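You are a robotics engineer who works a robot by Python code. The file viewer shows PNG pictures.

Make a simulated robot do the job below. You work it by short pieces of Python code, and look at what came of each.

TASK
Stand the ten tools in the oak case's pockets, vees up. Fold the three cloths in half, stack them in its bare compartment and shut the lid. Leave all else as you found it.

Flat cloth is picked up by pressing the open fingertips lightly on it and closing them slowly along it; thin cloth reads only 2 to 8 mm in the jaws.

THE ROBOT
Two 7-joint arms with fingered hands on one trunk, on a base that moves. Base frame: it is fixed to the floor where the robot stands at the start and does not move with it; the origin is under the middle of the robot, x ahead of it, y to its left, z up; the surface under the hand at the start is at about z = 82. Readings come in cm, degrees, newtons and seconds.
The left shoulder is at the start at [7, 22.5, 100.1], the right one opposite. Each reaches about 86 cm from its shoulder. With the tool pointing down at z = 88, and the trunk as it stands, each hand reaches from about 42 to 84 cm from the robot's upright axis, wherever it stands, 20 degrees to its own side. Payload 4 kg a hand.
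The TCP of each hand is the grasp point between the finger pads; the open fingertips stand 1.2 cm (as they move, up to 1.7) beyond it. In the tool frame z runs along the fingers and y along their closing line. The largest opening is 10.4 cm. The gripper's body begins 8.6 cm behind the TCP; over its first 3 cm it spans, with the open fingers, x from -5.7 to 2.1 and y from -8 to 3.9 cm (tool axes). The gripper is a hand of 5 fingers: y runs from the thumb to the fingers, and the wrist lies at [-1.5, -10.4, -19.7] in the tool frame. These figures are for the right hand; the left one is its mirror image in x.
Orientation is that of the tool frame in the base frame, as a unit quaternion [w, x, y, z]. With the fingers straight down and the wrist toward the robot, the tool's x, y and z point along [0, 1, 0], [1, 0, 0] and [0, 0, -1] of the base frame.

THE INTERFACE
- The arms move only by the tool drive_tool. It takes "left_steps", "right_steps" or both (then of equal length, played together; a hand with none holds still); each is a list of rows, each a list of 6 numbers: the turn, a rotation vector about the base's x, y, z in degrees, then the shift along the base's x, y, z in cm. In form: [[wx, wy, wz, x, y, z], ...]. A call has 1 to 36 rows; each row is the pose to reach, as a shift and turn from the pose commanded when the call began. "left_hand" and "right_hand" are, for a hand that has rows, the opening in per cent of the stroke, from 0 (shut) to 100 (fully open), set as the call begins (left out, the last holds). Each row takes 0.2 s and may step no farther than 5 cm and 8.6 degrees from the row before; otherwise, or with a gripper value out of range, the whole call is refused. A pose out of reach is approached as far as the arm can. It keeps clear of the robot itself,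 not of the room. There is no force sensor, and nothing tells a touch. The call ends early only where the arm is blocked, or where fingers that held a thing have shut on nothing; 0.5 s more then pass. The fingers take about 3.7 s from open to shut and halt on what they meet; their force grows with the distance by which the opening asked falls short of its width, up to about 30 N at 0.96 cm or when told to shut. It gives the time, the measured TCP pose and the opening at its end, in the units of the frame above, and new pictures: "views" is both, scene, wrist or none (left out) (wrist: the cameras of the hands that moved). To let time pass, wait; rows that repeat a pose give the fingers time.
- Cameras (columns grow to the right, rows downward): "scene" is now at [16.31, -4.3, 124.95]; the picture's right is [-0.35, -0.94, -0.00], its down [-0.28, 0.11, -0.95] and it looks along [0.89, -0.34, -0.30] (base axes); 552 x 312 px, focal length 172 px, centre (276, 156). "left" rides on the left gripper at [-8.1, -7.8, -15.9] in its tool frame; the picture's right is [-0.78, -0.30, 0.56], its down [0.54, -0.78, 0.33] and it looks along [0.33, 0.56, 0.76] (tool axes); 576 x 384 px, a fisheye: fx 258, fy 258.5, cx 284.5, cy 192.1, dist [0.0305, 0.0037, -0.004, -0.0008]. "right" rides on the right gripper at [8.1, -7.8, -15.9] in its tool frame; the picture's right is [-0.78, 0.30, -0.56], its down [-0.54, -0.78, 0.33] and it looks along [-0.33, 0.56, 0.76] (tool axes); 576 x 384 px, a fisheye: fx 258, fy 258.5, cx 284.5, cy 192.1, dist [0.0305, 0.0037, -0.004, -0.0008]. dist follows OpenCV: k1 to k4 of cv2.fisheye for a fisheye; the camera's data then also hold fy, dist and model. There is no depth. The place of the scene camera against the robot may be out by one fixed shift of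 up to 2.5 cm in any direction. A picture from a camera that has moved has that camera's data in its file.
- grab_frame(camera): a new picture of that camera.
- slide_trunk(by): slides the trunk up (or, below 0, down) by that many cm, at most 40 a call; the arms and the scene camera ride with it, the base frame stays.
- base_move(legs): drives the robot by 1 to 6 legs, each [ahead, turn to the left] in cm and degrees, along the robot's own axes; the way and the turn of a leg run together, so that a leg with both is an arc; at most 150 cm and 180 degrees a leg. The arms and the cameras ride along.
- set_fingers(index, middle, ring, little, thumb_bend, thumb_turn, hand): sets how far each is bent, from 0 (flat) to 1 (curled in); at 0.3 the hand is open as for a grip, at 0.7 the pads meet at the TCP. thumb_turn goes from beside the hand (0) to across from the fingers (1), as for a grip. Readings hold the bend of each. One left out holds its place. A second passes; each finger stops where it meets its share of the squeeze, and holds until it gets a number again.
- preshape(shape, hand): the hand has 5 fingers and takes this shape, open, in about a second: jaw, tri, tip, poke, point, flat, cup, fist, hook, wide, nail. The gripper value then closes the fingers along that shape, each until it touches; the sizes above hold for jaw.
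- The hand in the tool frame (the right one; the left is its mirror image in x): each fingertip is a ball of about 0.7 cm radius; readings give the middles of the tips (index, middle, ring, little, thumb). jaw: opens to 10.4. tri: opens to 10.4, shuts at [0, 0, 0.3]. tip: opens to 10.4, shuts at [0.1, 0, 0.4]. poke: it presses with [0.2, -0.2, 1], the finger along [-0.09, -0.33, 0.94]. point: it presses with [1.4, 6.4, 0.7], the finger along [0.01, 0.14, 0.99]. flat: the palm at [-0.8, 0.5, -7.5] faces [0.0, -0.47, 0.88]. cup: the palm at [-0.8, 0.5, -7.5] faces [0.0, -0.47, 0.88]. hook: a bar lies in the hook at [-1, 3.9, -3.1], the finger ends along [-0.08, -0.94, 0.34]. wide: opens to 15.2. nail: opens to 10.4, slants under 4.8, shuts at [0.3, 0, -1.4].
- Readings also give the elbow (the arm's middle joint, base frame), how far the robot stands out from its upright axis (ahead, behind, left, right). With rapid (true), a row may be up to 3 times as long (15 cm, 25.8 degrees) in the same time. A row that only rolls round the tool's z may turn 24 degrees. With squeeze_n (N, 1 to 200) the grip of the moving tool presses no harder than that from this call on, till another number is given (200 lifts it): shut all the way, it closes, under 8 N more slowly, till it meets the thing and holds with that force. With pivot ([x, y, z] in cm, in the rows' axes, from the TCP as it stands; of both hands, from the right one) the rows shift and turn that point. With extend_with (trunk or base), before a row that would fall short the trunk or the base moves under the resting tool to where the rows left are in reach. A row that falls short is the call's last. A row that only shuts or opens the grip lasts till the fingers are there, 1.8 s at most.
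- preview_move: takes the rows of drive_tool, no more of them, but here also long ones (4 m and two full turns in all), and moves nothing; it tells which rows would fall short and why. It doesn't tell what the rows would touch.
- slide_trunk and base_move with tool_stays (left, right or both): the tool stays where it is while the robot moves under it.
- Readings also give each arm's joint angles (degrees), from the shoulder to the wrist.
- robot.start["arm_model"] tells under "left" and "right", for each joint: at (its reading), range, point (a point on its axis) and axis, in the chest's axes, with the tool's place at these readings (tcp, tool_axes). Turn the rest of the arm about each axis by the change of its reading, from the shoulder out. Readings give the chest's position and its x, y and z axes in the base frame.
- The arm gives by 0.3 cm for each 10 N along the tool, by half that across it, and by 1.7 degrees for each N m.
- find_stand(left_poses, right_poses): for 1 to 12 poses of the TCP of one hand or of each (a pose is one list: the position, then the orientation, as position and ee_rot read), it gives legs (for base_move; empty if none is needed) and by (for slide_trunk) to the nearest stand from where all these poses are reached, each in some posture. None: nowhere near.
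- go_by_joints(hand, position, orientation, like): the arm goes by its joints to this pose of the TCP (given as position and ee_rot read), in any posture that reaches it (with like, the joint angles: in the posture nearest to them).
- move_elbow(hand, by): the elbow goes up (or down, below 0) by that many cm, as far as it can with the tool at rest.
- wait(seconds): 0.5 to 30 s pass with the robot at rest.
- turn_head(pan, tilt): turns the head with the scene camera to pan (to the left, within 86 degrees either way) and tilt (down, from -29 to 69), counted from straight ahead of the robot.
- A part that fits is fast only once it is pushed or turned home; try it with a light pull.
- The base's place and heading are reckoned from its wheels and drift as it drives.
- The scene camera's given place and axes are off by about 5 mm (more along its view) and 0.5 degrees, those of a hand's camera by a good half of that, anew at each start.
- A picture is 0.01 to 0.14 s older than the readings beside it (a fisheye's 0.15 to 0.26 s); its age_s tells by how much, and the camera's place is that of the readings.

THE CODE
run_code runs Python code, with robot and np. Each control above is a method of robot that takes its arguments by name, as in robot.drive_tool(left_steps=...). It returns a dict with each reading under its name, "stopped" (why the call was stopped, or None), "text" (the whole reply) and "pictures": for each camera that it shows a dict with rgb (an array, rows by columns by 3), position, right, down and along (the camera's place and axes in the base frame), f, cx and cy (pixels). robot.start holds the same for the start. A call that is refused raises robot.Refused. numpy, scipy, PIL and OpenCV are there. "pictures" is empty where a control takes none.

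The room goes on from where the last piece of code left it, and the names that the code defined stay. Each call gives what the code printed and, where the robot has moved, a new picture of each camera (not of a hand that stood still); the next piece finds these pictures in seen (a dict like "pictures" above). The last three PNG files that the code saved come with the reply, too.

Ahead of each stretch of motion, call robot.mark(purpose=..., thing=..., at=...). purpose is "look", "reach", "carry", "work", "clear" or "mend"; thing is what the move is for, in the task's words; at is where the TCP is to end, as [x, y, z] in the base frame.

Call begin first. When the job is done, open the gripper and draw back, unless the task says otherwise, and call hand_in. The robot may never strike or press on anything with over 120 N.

Request:
begin()

```text
The code runs in /workdir/runs/start0.
time: 0.0
left_position: [61.91, 2.74, 122.27]
left_ee_rot: [0.0, 0.707, 0.707, 0.0]
left_opening: 10.36
left_shape: jaw
left_bend: [0.3, 0.3, 0.3, 0.3, 0.3, 0.97]
left_fingertips: [[-0.6, 5.77, 0.22], [1.06, 5.85, 0.4], [2.76, 6.02, 0.01], [4.3, 5.68, -1.92], [0.06, -5.91, 0.24]]
left_joint angles: [131.4, -7.3, -79.0, 19.7, -98.4, 97.6, -153.2]
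left_elbow: [31.1, 16.4, 121.9]
right_position: [44.49, -41.83, 121.35]
right_ee_rot: [0.0, 0.707, 0.707, 0.0]
right_opening: 10.37
right_shape: jaw
right_bend: [0.3, 0.3, 0.3, 0.3, 0.3, 0.97]
right_fingertips: [[0.64, 5.74, 0.27], [-1.11, 5.9, 0.37], [-2.83, 5.89, -0.01], [-4.26, 5.72, -1.87], [-0.07, -5.96, 0.27]]
right_joint angles: [155.3, 58.4, -103.7, 74.6, 101.3, -104.1, 15.8]
right_elbow: [15.3, -49.6, 117.1]
trunk travel left (down, up): [-49.6, 44.4]
robot x, y, heading: [-0.07, 0.16, -0.3]
stands out: [70.0, 27.0, 31.0, 56.0]
chest position: [0.02, -0.03, 100.08]
chest axes: [[1.0, 0.0, -0.0002], [0.0, 1.0, 0.0002], [0.0002, -0.0002, 1.0]]
head pan, tilt: [-20.7, 17.3]
at 0 s; pictures: scene, right, left
```

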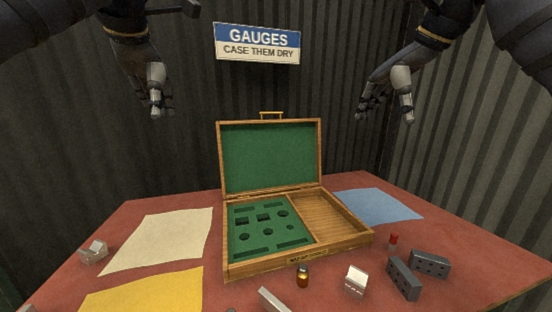

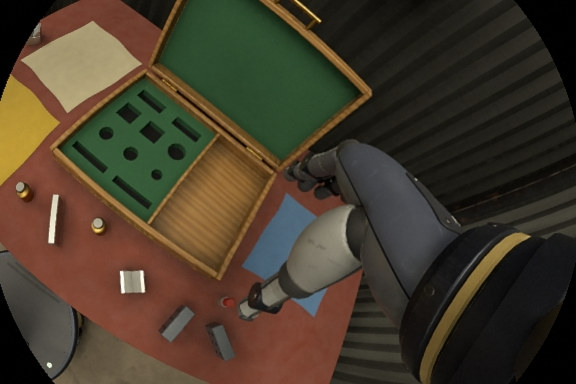

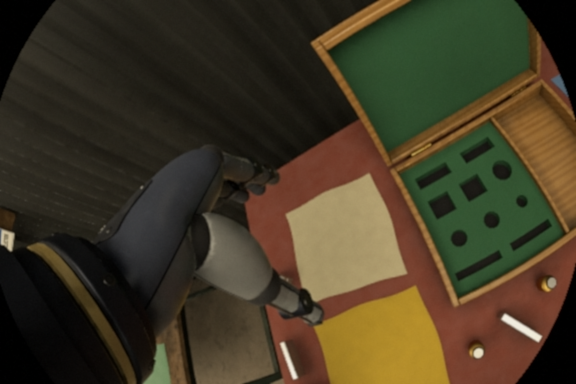

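```python
import cv2, json
from PIL import Image
print(robot.start.keys())
for k,p in robot.start['pictures'].items():
    print(k, {a:(b if a!='rgb' else b.shape) for a,b in p.items()})
    im=Image.fromarray(p['rgb']); im=im.resize((im.width*3,im.height*3),Image.LANCZOS); im.save(f's_{k}.png')
print(json.dumps(robot.start['arm_model']))
print(robot.start['text'])
```

```text
dict_keys(['stopped', 'text', 'time', 'left_position', 'left_ee_rot', 'left_opening', 'left_shape', 'left_bend', 'left_fingertips', 'left_joint angles', 'left_elbow', 'right_position', 'right_ee_rot', 'right_opening', 'right_shape', 'right_bend', 'right_fingertips', 'right_joint angles', 'right_elbow', 'trunk travel left (down, up)', 'robot x, y, heading', 'stands out', 'chest position', 'chest axes', 'head pan, tilt', 'pictures', 'arm_model'])
scene {'position': array([ 16.31,  -4.3 , 124.95]), 'right': array([-3.539e-01, -9.353e-01, -1.000e-04]), 'down': array([-0.2781,  0.1053, -0.9548]), 'along': array([ 0.893 , -0.3378, -0.2973]), 'f': 171.5, 'cx': 276.0, 'cy': 156.0, 'age_s': 0.036, 'rgb': (312, 552, 3)}
right {'position': array([ 36.7 , -33.86, 137.33]), 'right': array([ 0.2973, -0.7758,  0.5564]), 'down': array([-0.7766, -0.5356, -0.3319]), 'along': array([ 0.5555, -0.3334, -0.7617]), 'f': 258.0, 'cx': 284.5, 'cy': 192.1, 'fy': 258.5, 'dist': array([ 0.0305,  0.0037, -0.004 , -0.0008]), 'model': 'fisheye', 'age_s': 0.233, 'rgb': (384, 576, 3)}
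left {'position': array([ 54.17,  -5.35, 138.15]), 'right': array([-0.2964, -0.7755, -0.5574]), 'down': array([-0.7768,  0.5353, -0.3317]), 'along': array([ 0.5556,  0.3347, -0.7611]), 'f': 258.0, 'cx': 284.5, 'cy': 192.1, 'fy': 258.5, 'dist': array([ 0.0305,  0.0037, -0.004 , -0.0008]), 'model': 'fisheye', 'age_s': 0.225, 'rgb': (384, 576, 3)}
{"left": {"at": [131.44, -7.27, -79.0, 19.67, -98.38, 97.62, -153.24], "range": [[-66.0, 170.0], [-23.0, 147.0], [-147.0, 147.0], [2.0, 144.0], [-164.0, 164.0], [-115.0, 115.0], [-172.0, 172.0]], "point": [[6.98, 15.52, 0.01], [6.98, 22.52, 0.0], [14.35, 21.27, 6.5], [31.08, 16.4, 21.8], [38.21, 13.72, 28.46], [51.41, 4.3, 41.93], [54.72, 4.3, 37.54]], "axis": [[0.0, -1.0, 0.0002], [-0.6619, 0.0001, 0.7496], [-0.7435, 0.1264, -0.6566], [0.6317, -0.1894, -0.7517], [-0.6263, 0.4468, -0.6389], [0.36, 0.8926, 0.2713], [-0.6023, 0.0002, 0.7983]], "slides": [false, false, false, false, false, false, false], "tcp": [61.87, 2.8, 22.21], "tool_axes": [[0.0006, 1.0, 0.0002], [1.0, -0.0006, 0.0006], [0.0006, 0.0002, -1.0]]}, "right": {"at": [155.31, 58.43, -103.7, 74.65, 101.35, -104.08, 15.8], "range": [[-66.0, 170.0], [-23.0, 147.0], [-147.0, 147.0], [2.0, 144.0], [-164.0, 164.0], [-115.0, 115.0], [-172.0, 172.0]], "point": [[6.98, -15.48, 0.01], [6.98, -22.48, 0.01], [9.15, -30.92, 4.72], [15.32, -49.58, 17.02], [21.38, -48.86, 25.09], [34.0, -43.28, 41.02], [37.31, -43.28, 36.63]], "axis": [[0.0, -1.0, 0.0002], [0.9087, -0.0001, -0.4175], [0.2186, -0.852, 0.4758], [-0.7986, 0.1241, 0.589], [0.5987, 0.265, 0.7559], [0.2181, -0.962, 0.1644], [0.6019, 0.0, -0.7985]], "slides": [false, false, false, false, false, false, false], "tcp": [44.45, -41.78, 21.3], "tool_axes": [[-0.0008, 1.0, -0.0006], [1.0, 0.0008, 0.0002], [0.0002, -0.0006, -1.0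]]}}
time: 0.0
left_position: [61.91, 2.74, 122.27]
left_ee_rot: [0.0, 0.707, 0.707, 0.0]
left_opening: 10.36
left_shape: jaw
left_bend: [0.3, 0.3, 0.3, 0.3, 0.3, 0.97]
left_fingertips: [[-0.6, 5.77, 0.22], [1.06, 5.85, 0.4], [2.76, 6.02, 0.01], [4.3, 5.68, -1.92], [0.06, -5.91, 0.24]]
left_joint angles: [131.4, -7.3, -79.0, 19.7, -98.4, 97.6, -153.2]
left_elbow: [31.1, 16.4, 121.9]
right_position: [44.49, -41.83, 121.35]
right_ee_rot: [0.0, 0.707, 0.707, 0.0]
right_opening: 10.37
right_shape: jaw
right_bend: [0.3, 0.3, 0.3, 0.3, 0.3, 0.97]
right_fingertips: [[0.64, 5.74, 0.27], [-1.11, 5.9, 0.37], [-2.83, 5.89, -0.01], [-4.26, 5.72, -1.87], [-0.07, -5.96, 0.27]]
right_joint angles: [155.3, 58.4, -103.7, 74.6, 101.3, -104.1, 15.8]
right_elbow: [15.3, -49.6, 117.1]
trunk travel left (down, up): [-49.6, 44.4]
robot x, y, heading: [-0.07, 0.16, -0.3]
stands out: [70.0, 27.0, 31.0, 56.0]
chest position: [0.02, -0.03, 100.08]
chest axes: [[1.0, 0.0, -0.0002], [0.0, 1.0, 0.0002], [0.0002, -0.0002, 1.0]]
head pan, tilt: [-20.7, 17.3]
at 0 s; pictures: s_scene.png, s_right.png, s_left.png
```

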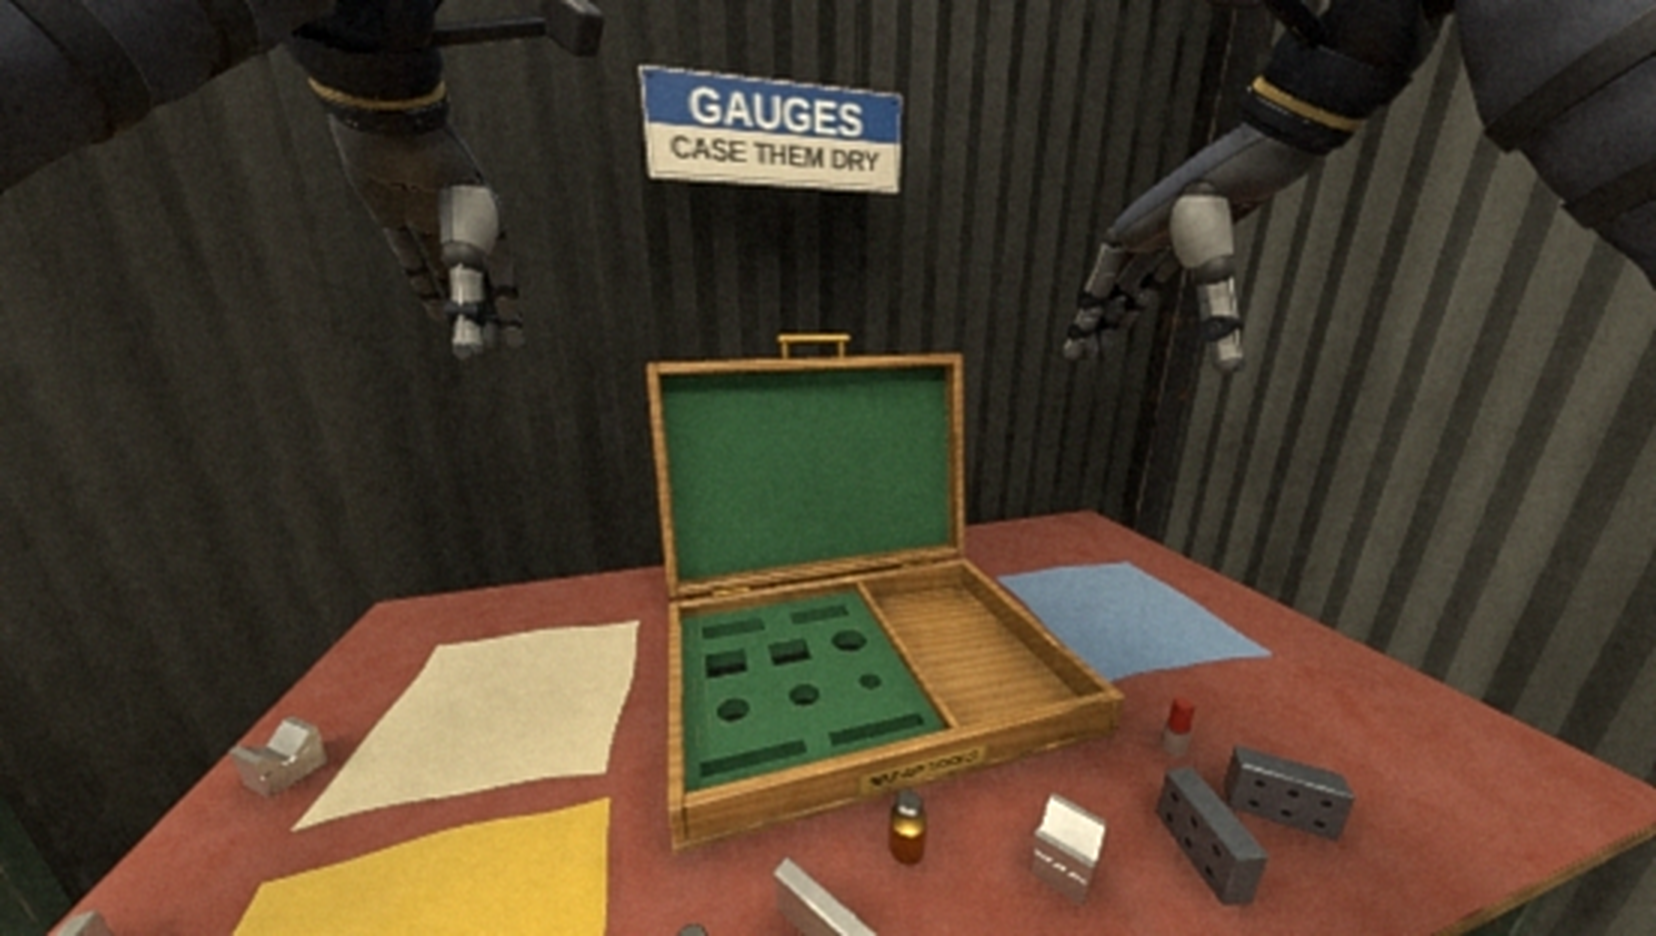

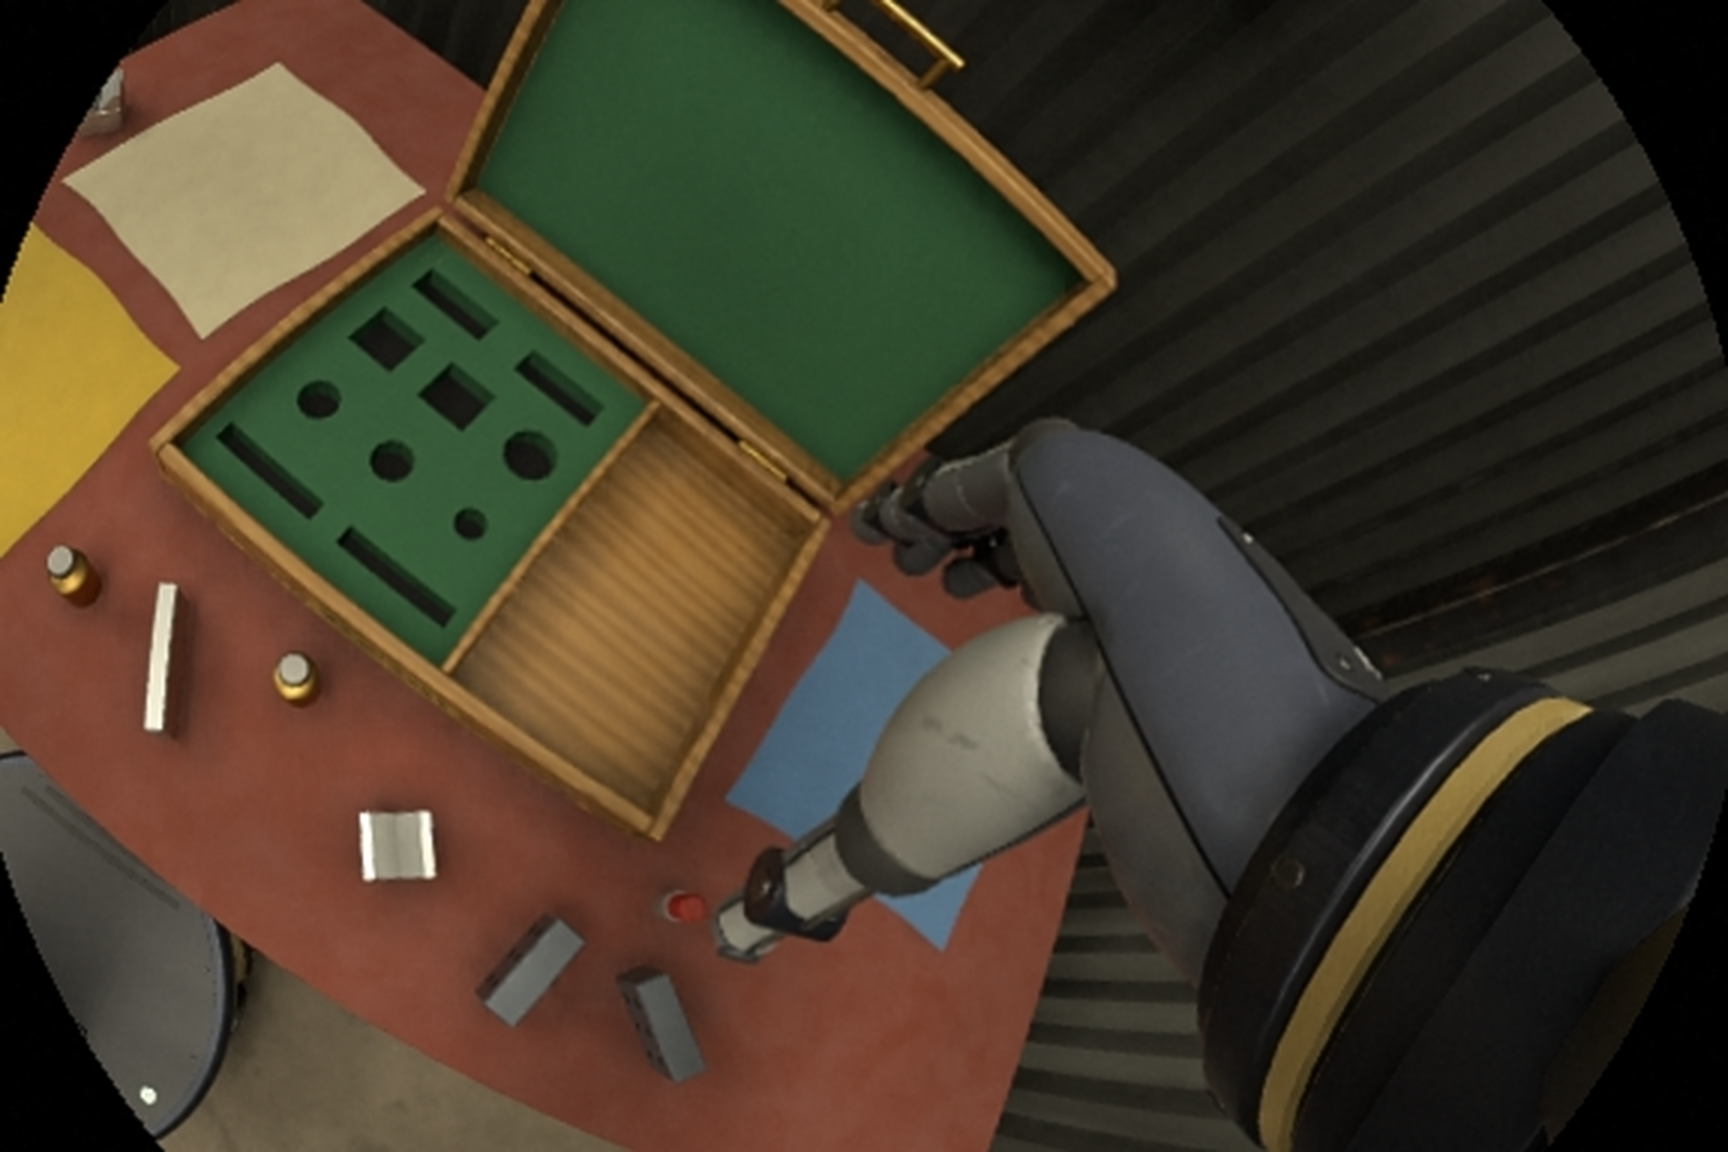

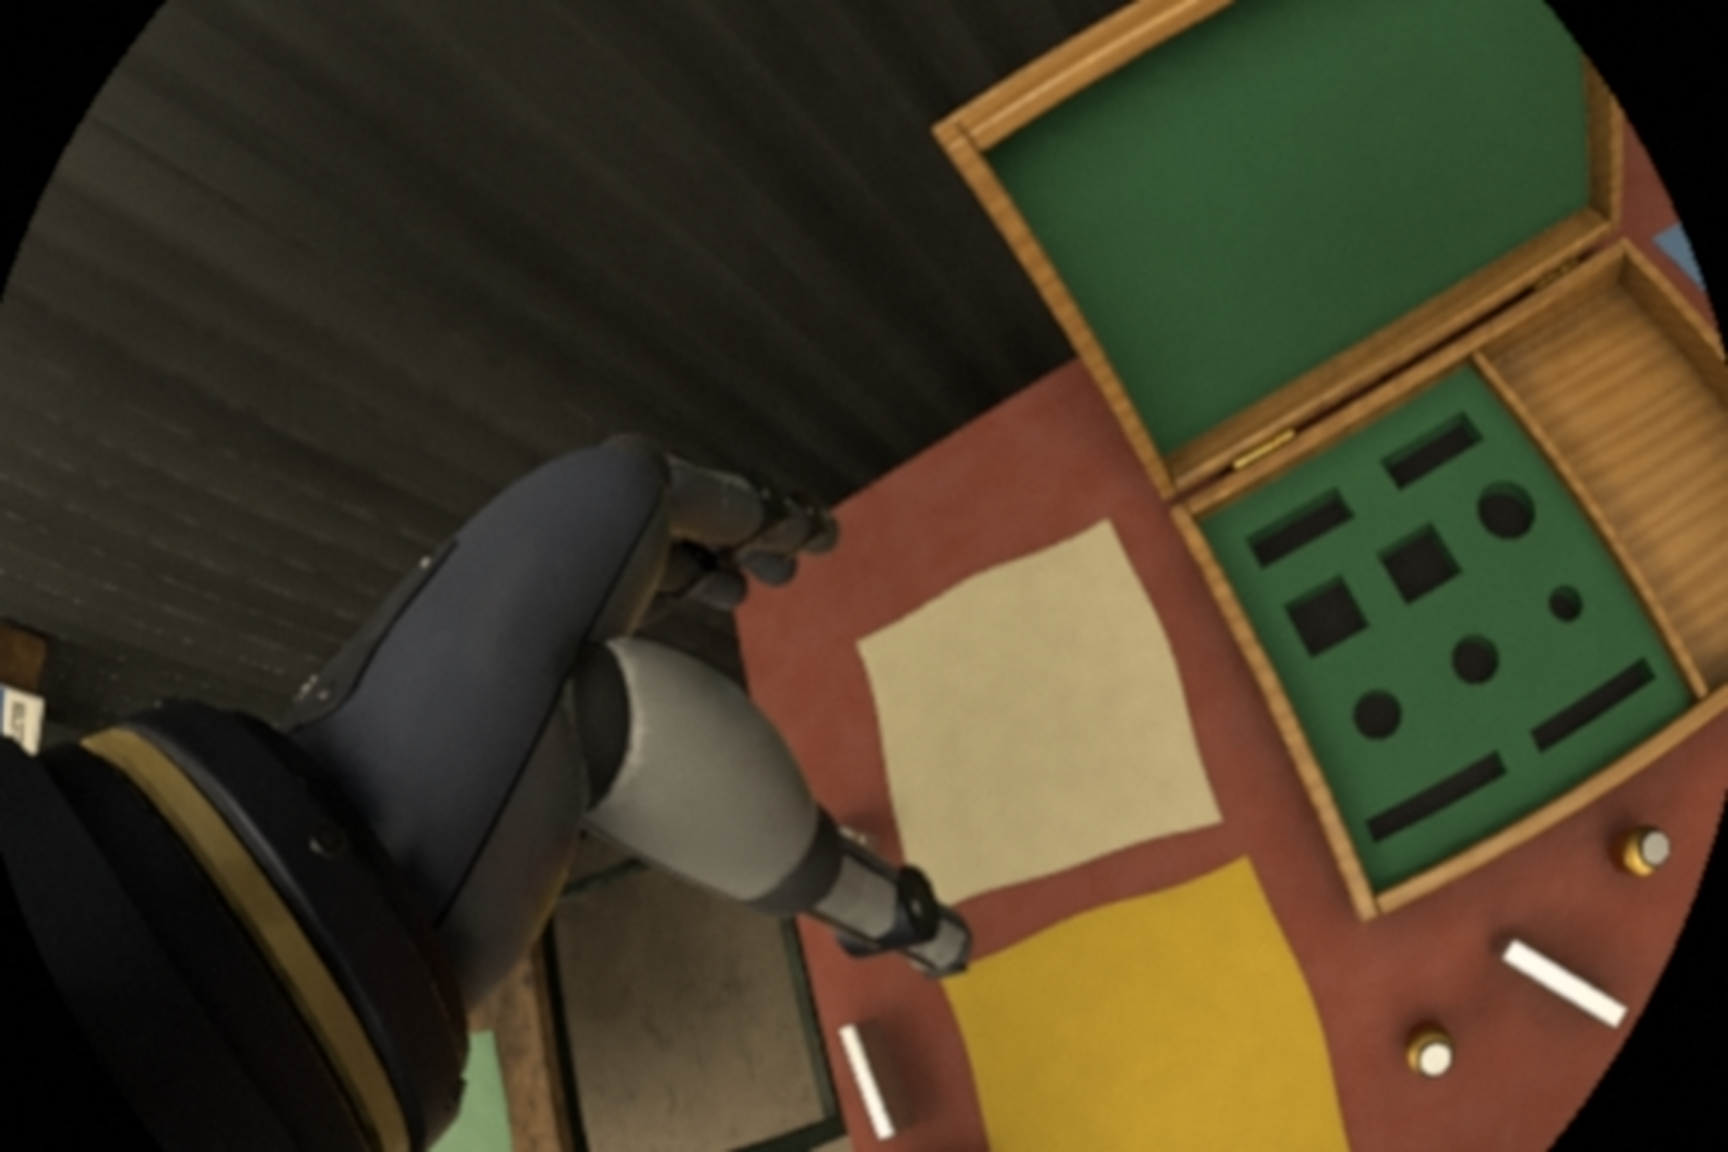

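```python
import time
def grab(cam,n=4):
    ims=[]
    for i in range(n):
        r=robot.grab_frame(camera=cam)
        p=r['pictures'][cam]
        ims.append(p['rgb'].astype(np.float32))
    p=dict(p); p['rgb']=np.clip(np.mean(ims,0),0,255).astype(np.uint8)
    return p
def show(p,name,s=3,box=None,gamma=1.0):
    a=p['rgb'] if isinstance(p,dict) else p
    if gamma!=1: a=(255*(a/255.)**gamma).astype(np.uint8)
    im=Image.fromarray(a)
    if box: im=im.crop(box)
    im=im.resize((int(im.width*s),int(im.height*s)),Image.BICUBIC); im.save(name+'.png')
P={}
P['s0']=grab('scene',6); P['l0']=grab('left',6); P['r0']=grab('right',6)
robot.mark(purpose='look',thing='the tools and cloths on the table',at=[44.5,-41.8,121.4])
r=robot.turn_head(pan=-5,tilt=48)
P['s1']=grab('scene',6)
print({a:b for a,b in P['s1'].items() if a!='rgb'})
show(P['s1'],'a')
```

```text
{'position': array([ 14.77,  -0.89, 118.95]), 'right': array([-8.790e-02, -9.961e-01, -2.000e-04]), 'down': array([-0.7405,  0.0654, -0.6689]), 'along': array([ 0.6663, -0.0586, -0.7434]), 'f': 171.5, 'cx': 276.0, 'cy': 156.0, 'age_s': 0.034}
at 1 s; pictures: scene, a.png
```

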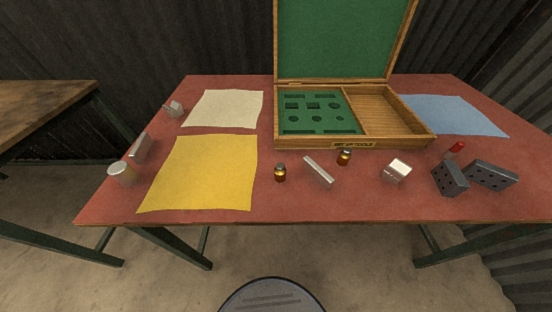

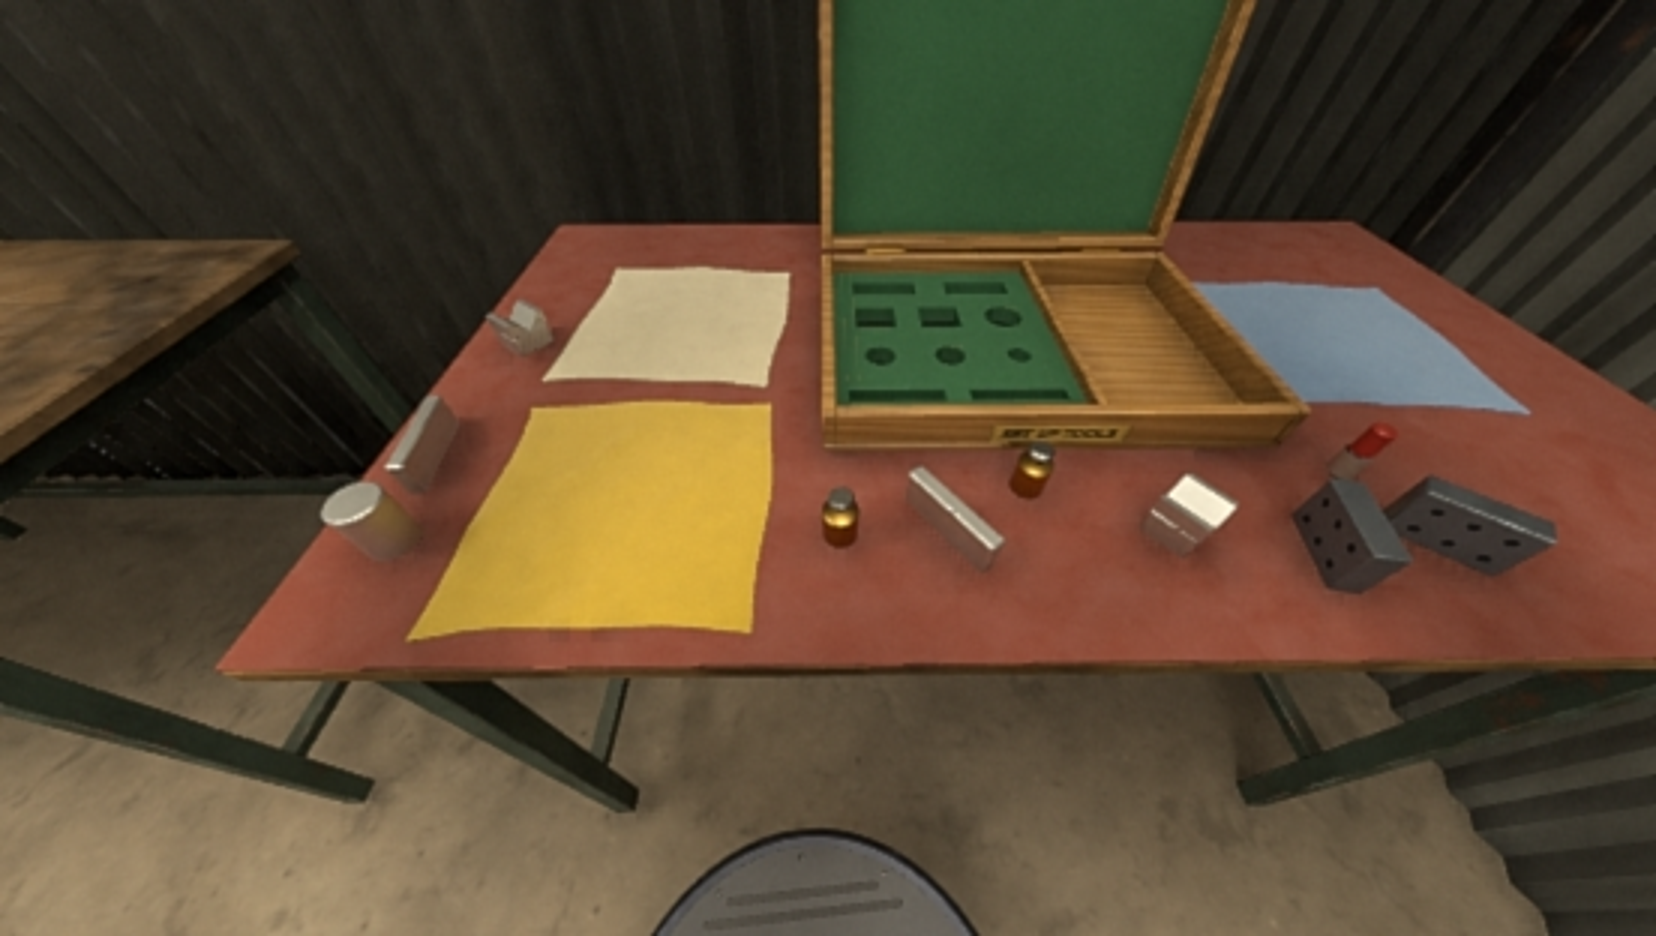

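```python
from scipy.spatial.transform import Rotation as Rot
from scipy.optimize import least_squares
def camR(p): 
    R=np.array([p['right'],p['down'],p['along']],float)
    u,s,vt=np.linalg.svd(R); return u@vt
def proj(p,X):
    X=np.asarray(X,float); c=(X-np.array(p['position']))@camR(p).T
    if p.get('model')=='fisheye':
        r=np.hypot(c[...,0],c[...,1]); th=np.arctan2(r,c[...,2]); k=p['dist']
        td=th*(1+k[0]*th**2+k[1]*th**4+k[2]*th**6+k[3]*th**8)
        s=td/np.maximum(r,1e-9)
        return np.stack([p['f']*c[...,0]*s+p['cx'],p['fy']*c[...,1]*s+p['cy']],-1)
    return np.stack([p['f']*c[...,0]/c[...,2]+p['cx'],p['f']*c[...,1]/c[...,2]+p['cy']],-1)
def ray(p,uv):
    u,v=uv
    if p.get('model')=='fisheye':
        x=(u-p['cx'])/p['f']; y=(v-p['cy'])/p['fy']; td=np.hypot(x,y); th=td; k=p['dist']
        for i in range(20): th=td/(1+k[0]*th**2+k[1]*th**4+k[2]*th**6+k[3]*th**8)
        d=np.array([x/max(td,1e-9)*np.sin(th),y/max(td,1e-9)*np.sin(th),np.cos(th)])
    else:
        d=np.array([(u-p['cx'])/p['f'],(v-p['cy'])/p['f'],1]); d/=np.linalg.norm(d)
    return camR(p).T@d
def onz(p,uv,z):
    d=ray(p,uv); o=np.array(p['position']); return o+d*(z-o[2])/d[2]
def tri(obs):
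    A=np.zeros((3,3)); b=np.zeros(3)
    for p,uv in obs:
        d=ray(p,uv); M=np.eye(3)-np.outer(d,d); A+=M; b+=M@np.array(p['position'])
    X=np.linalg.solve(A,b)
    return X,[np.round(proj(p,X)-np.array(uv),1) for p,uv in obs]
def ortho(p,z,xr,yr,s=10,grid=5,gamma=1.0):
    # picture: up = +x, right = -y ; pixel coords: continuous, pixel centre = i+0.5
    H=int((xr[1]-xr[0])*s); W=int((yr[1]-yr[0])*s)
    xs=xr[1]-(np.arange(H)+.5)/s; ys=yr[1]-(np.arange(W)+.5)/s
    X=np.stack(np.broadcast_arrays(xs[:,None],ys[None,:],np.full((1,1),z)),-1)
    uv=(proj(p,X)-0.5).astype(np.float32)
    a=cv2.remap(p['rgb'],uv[...,0],uv[...,1],cv2.INTER_CUBIC)
    if gamma!=1: a=(255*(a/255.)**gamma).astype(np.uint8)
    a=np.ascontiguousarray(a)
    if grid:
        o=a.copy()
        for x in np.arange(np.ceil(xr[0]/grid)*grid,xr[1],grid):
            v=int(round((xr[1]-x)*s)); cv2.line(o,(0,v),(W,v),(255,255,255),1)
        for y in np.arange(np.ceil(yr[0]/grid)*grid,yr[1],grid):
            u=int(round((yr[1]-y)*s)); cv2.line(o,(u,0),(u,H),(255,255,255),1)
        a=cv2.addWeighted(a,0.75,o,0.25,0)
        for x in np.arange(np.ceil(xr[0]/grid)*grid,xr[1],grid):
            v=int(round((xr[1]-x)*s)); cv2.putText(a,f'{x:g}',(2,v-2),0,0.4,(0,255,255),1)
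        for y in np.arange(np.ceil(yr[0]/grid)*grid,yr[1],grid):
            u=int(round((yr[1]-y)*s)); cv2.putText(a,f'{y:g}',(u+2,12),0,0.4,(0,255,255),1)
    return a
def save(a,n): Image.fromarray(a).save(n+'.png')
d3=lambda u,v:(u/3,v/3)
for n,o in {'cream far right':[(P['l0'],d3(1109,519)),(P['r0'],d3(427,191))],
 'cream near right':[(P['l0'],d3(1222,822)),(P['r0'],d3(203,339))],
 'cream far left':[(P['l0'],d3(857,641)),(P['r0'],d3(279,62))],
 'yellow far right':[(P['l0'],d3(1248,855)),(P['r0'],d3(181,369))],
 'case near left':[(P['l0'],d3(1366,921)),(P['r0'],d3(149,444))],
 'case far right':[(P['l0'],d3(1622,238)),(P['r0'],d3(832,515))],
 'small hole':[(P['l0'],d3(1566,603)),(P['r0'],d3(470,523))],
 'big hole':[(P['l0'],d3(1506,509)),(P['r0'],d3(530,455))],
 'hole1':[(P['l0'],d3(1377,714)),(P['r0'],d3(319,399))],
 'hole2':[(P['l0'],d3(1475,658)),(P['r0'],d3(391,461))],
 'jack1':[(P['l0'],d3(1435,1058)),(P['r0'],d3(62,560))],
 'jack2':[(P['l0'],d3(1654,847)),(P['r0'],d3(294,667))],
 }.items():
    print(n,*tri(o))
save(ortho(P['s1'],82,(20,100),(-70,55),s=13),'a')
save(ortho(P['r0'],82,(20,100),(-70,55),s=13),'b')
save(ortho(P['l0'],82,(20,100),(-70,55),s=13),'c')
```

```text
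cream far right [85.77642831 -3.69766331 81.49005172] [array([-0. , -0.8]), array([-0.6,  0.3])]
cream near right [ 6.04322999e+01 -7.08681940e-02  8.17120723e+01] [array([ 0.1, -1.3]), array([-1.1,  0.4])]
cream far left [89.83662085 21.79951271 80.81386658] [array([ 0. , -0.8]), array([-0.7,  0.2])]
yellow far right [57.43801783 -0.63193595 81.70860758] [array([ 0.1, -1. ]), array([-0.8,  0.3])]
case near left [49.97498262 -5.79546712 86.65769011] [array([ 0.1, -1.2]), array([-1. ,  0.3])]
case far right [ 76.92037379 -51.61524214  87.28574894] [array([-0.1, -1.3]), array([-1. ,  0.6])]
small hole [ 59.55639955 -27.58909314  84.9059917 ] [array([-0. , -0.7]), array([-0.5,  0.3])]
big hole [ 67.11110234 -28.25098579  84.68523814] [array([-0. , -0.4]), array([-0.3,  0.2])]
hole1 [ 60.90098789 -12.62995639  84.62430926] [array([ 0. , -0.8]), array([-0.7,  0.3])]
hole2 [ 60.23322846 -20.13503922  84.68453042] [array([-0. , -0.4]), array([-0.3,  0.1])]
jack1 [40.35341818 -6.21413717 86.92348839] [array([ 0.2, -1.5]), array([-1.2,  0.4])]
jack2 [ 43.91455698 -23.48026402  87.03442812] [array([ 0., -1.]), array([-0.8,  0.4])]
at 1 s; pictures: a.png, b.png, c.png
```

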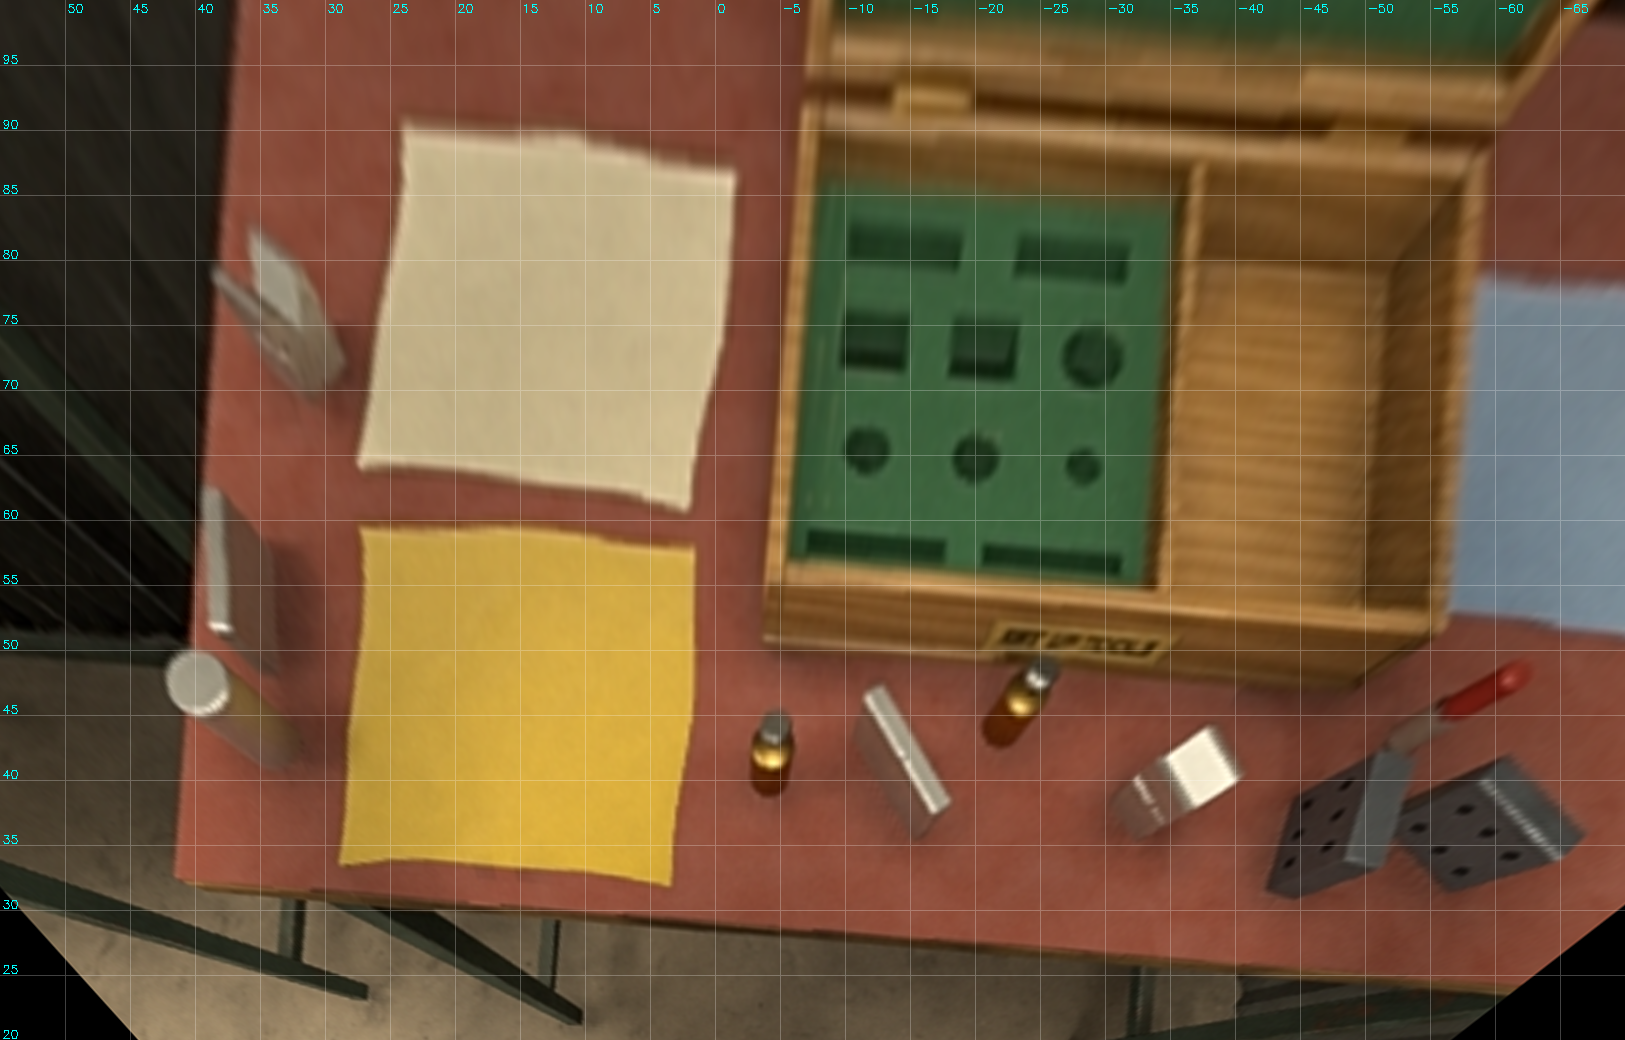

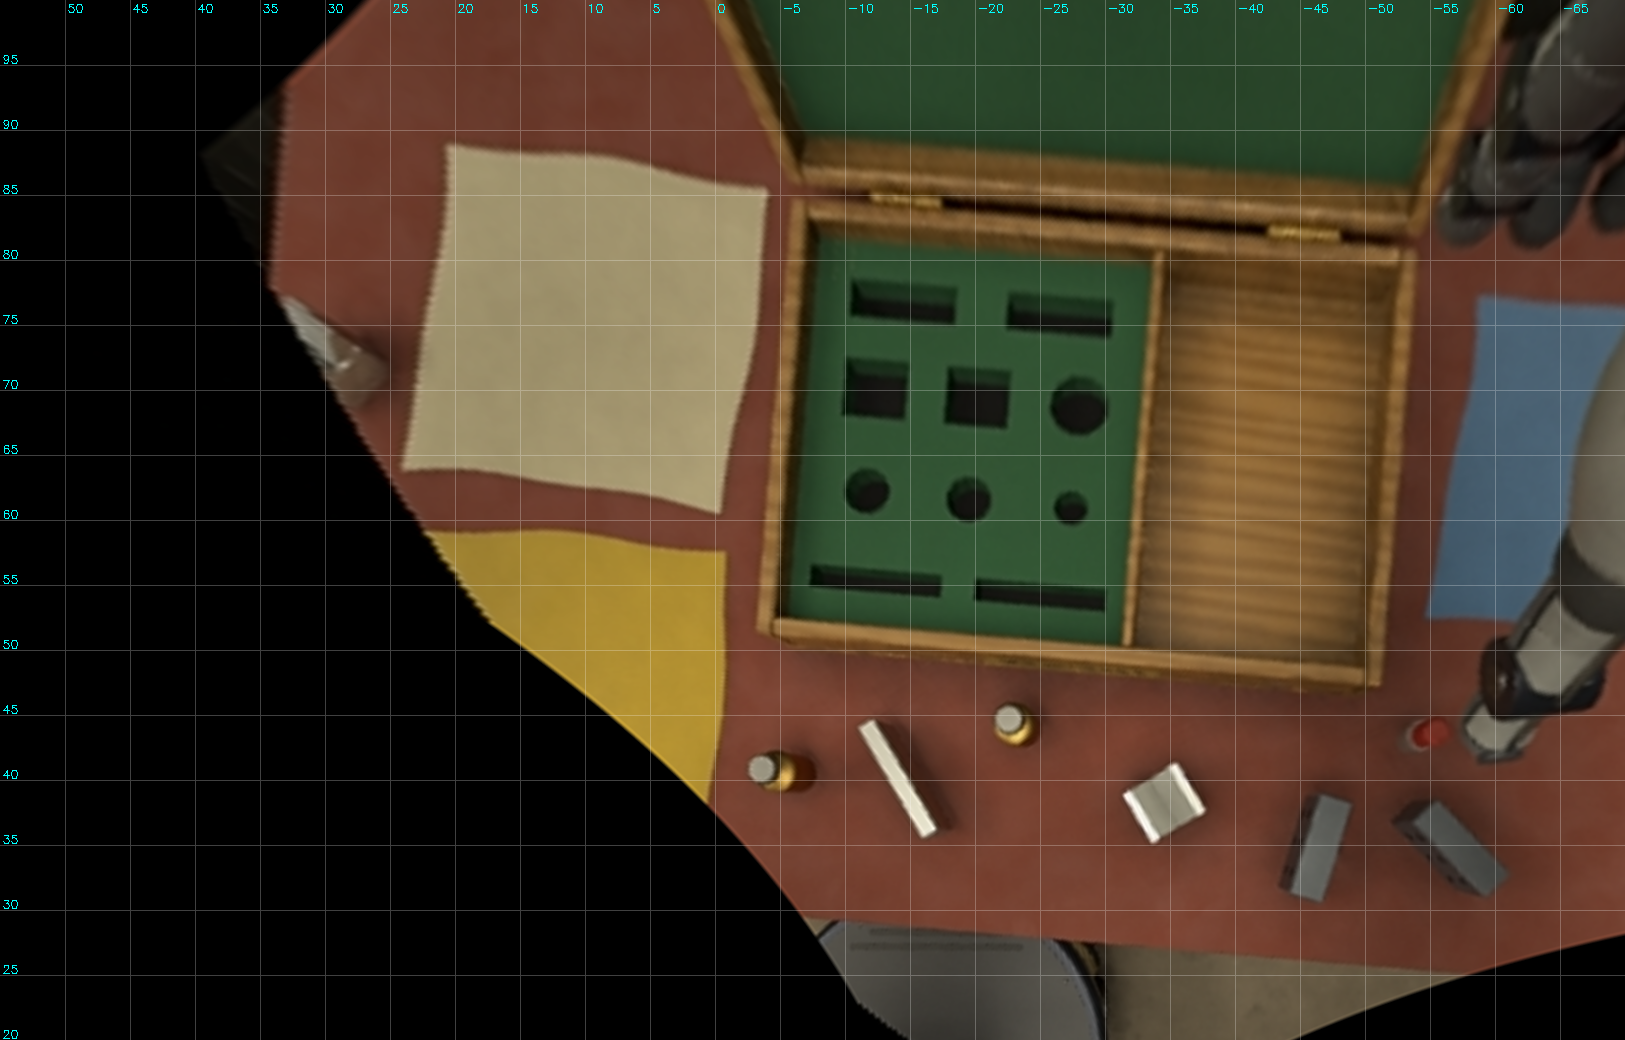

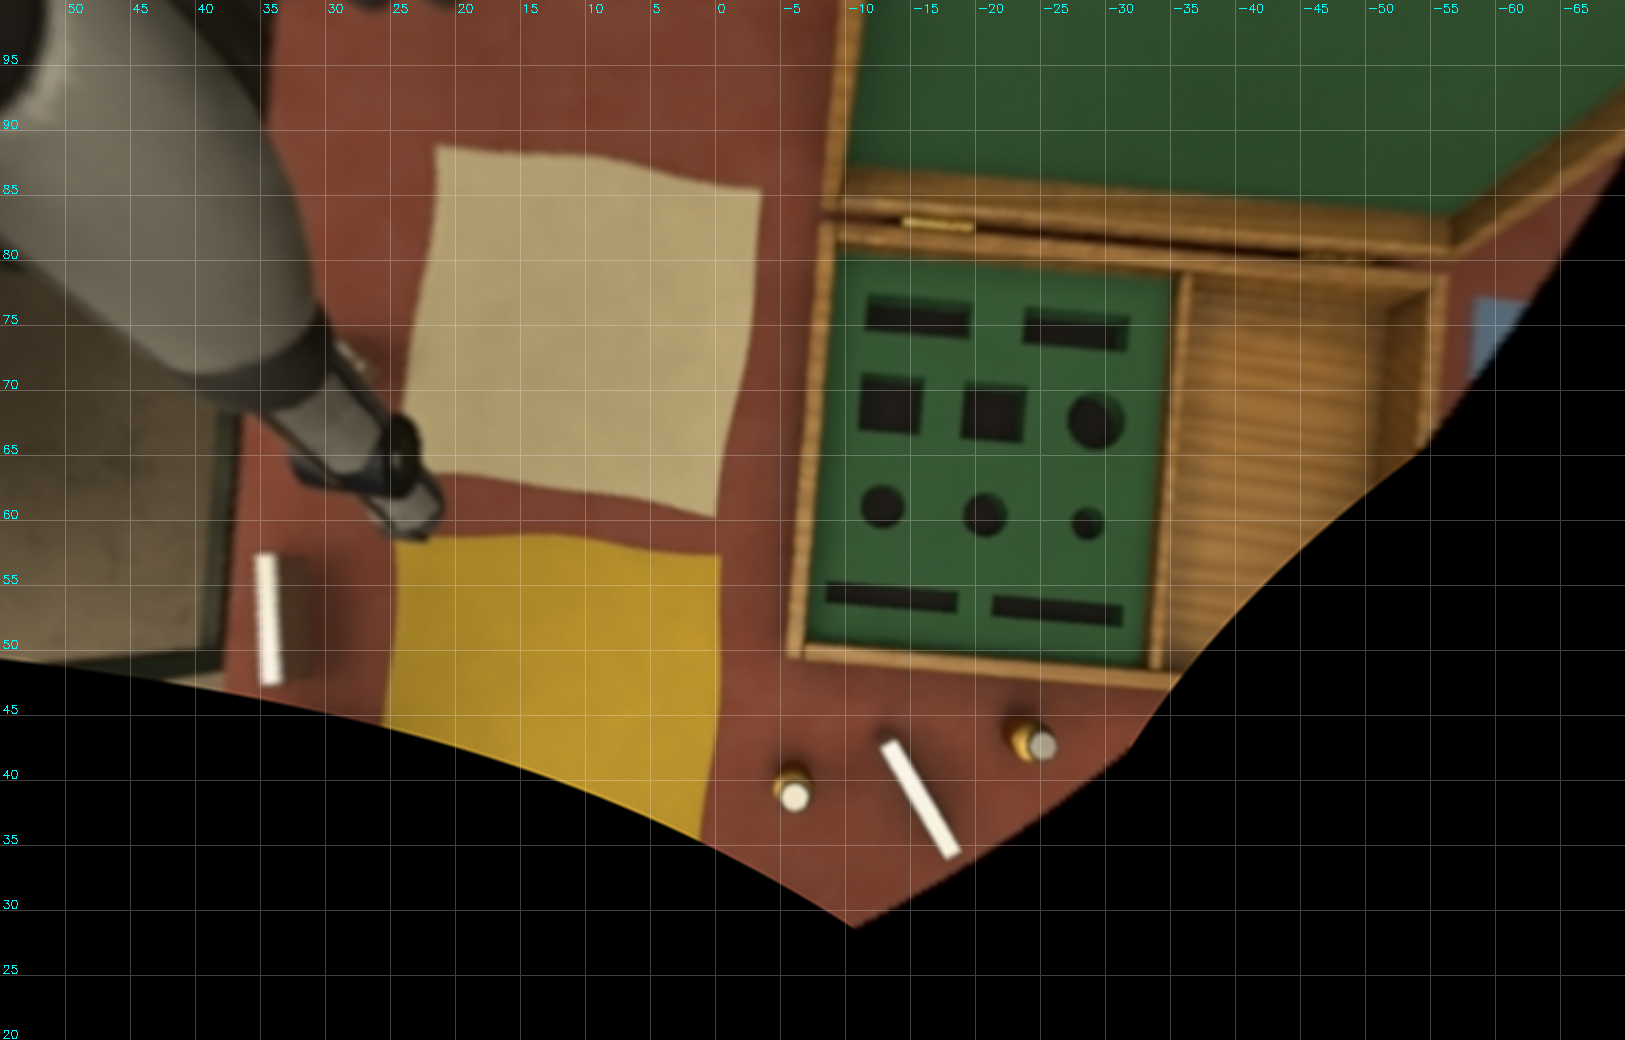

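```python
def crop(p,X,half=20,s=10,gamma=0.8,ticks=True):
    u,v=proj(p,X); u0=int(round(u))-half; v0=int(round(v))-half
    im=Image.fromarray((255*(p['rgb']/255.)**gamma).astype(np.uint8)).crop((u0,v0,u0+2*half,v0+2*half)).resize((2*half*s,2*half*s),Image.BICUBIC)
    a=np.ascontiguousarray(np.array(im))
    if ticks:
        for k in range(2*half):
            if (u0+k)%10==0: cv2.line(a,(k*s,0),(k*s,8),(0,255,255),1); cv2.putText(a,str(u0+k),(k*s+2,18),0,0.4,(0,255,255),1)
            if (v0+k)%10==0: cv2.line(a,(0,k*s),(8,k*s),(0,255,255),1); cv2.putText(a,str(v0+k),(9,k*s+4),0,0.4,(0,255,255),1)
    return a
def tile(L,n):
    L=list(L)
    while len(L)%n: L.append(np.zeros_like(L[0]))
    return np.vstack([np.hstack(L[i:i+n]) for i in range(0,len(L),n)])
rough={'vL':(71,28,84),'parL':(52.5,32,84),'cyl':(42,32,85),'j1':(40.3,-6.2,84),'parR':(39.3,-16,84),'j2':(43.9,-23.5,84),'vR':(38,-34.5,84),'red':(43,-53.5,85),'b1':(35,-45.5,84),'b2':(35,-55,84)}
off=np.array([0,2.3,0])
save(tile([crop(P['s1'],np.array(v)+off,half=20,s=8) for v in rough.values()],5),'a')
save(tile([crop(P['r0'],np.array(v),half=20,s=8) for k,v in rough.items() if k not in('parL','cyl')],4),'b')
save(tile([crop(P['s0'],np.array(v)+off,half=24,s=8) for k,v in rough.items() if k in('vL','j2','vR','red','b1','b2')],3),'c')
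```

```text
at 1 s; pictures: a.png, b.png, c.png
```

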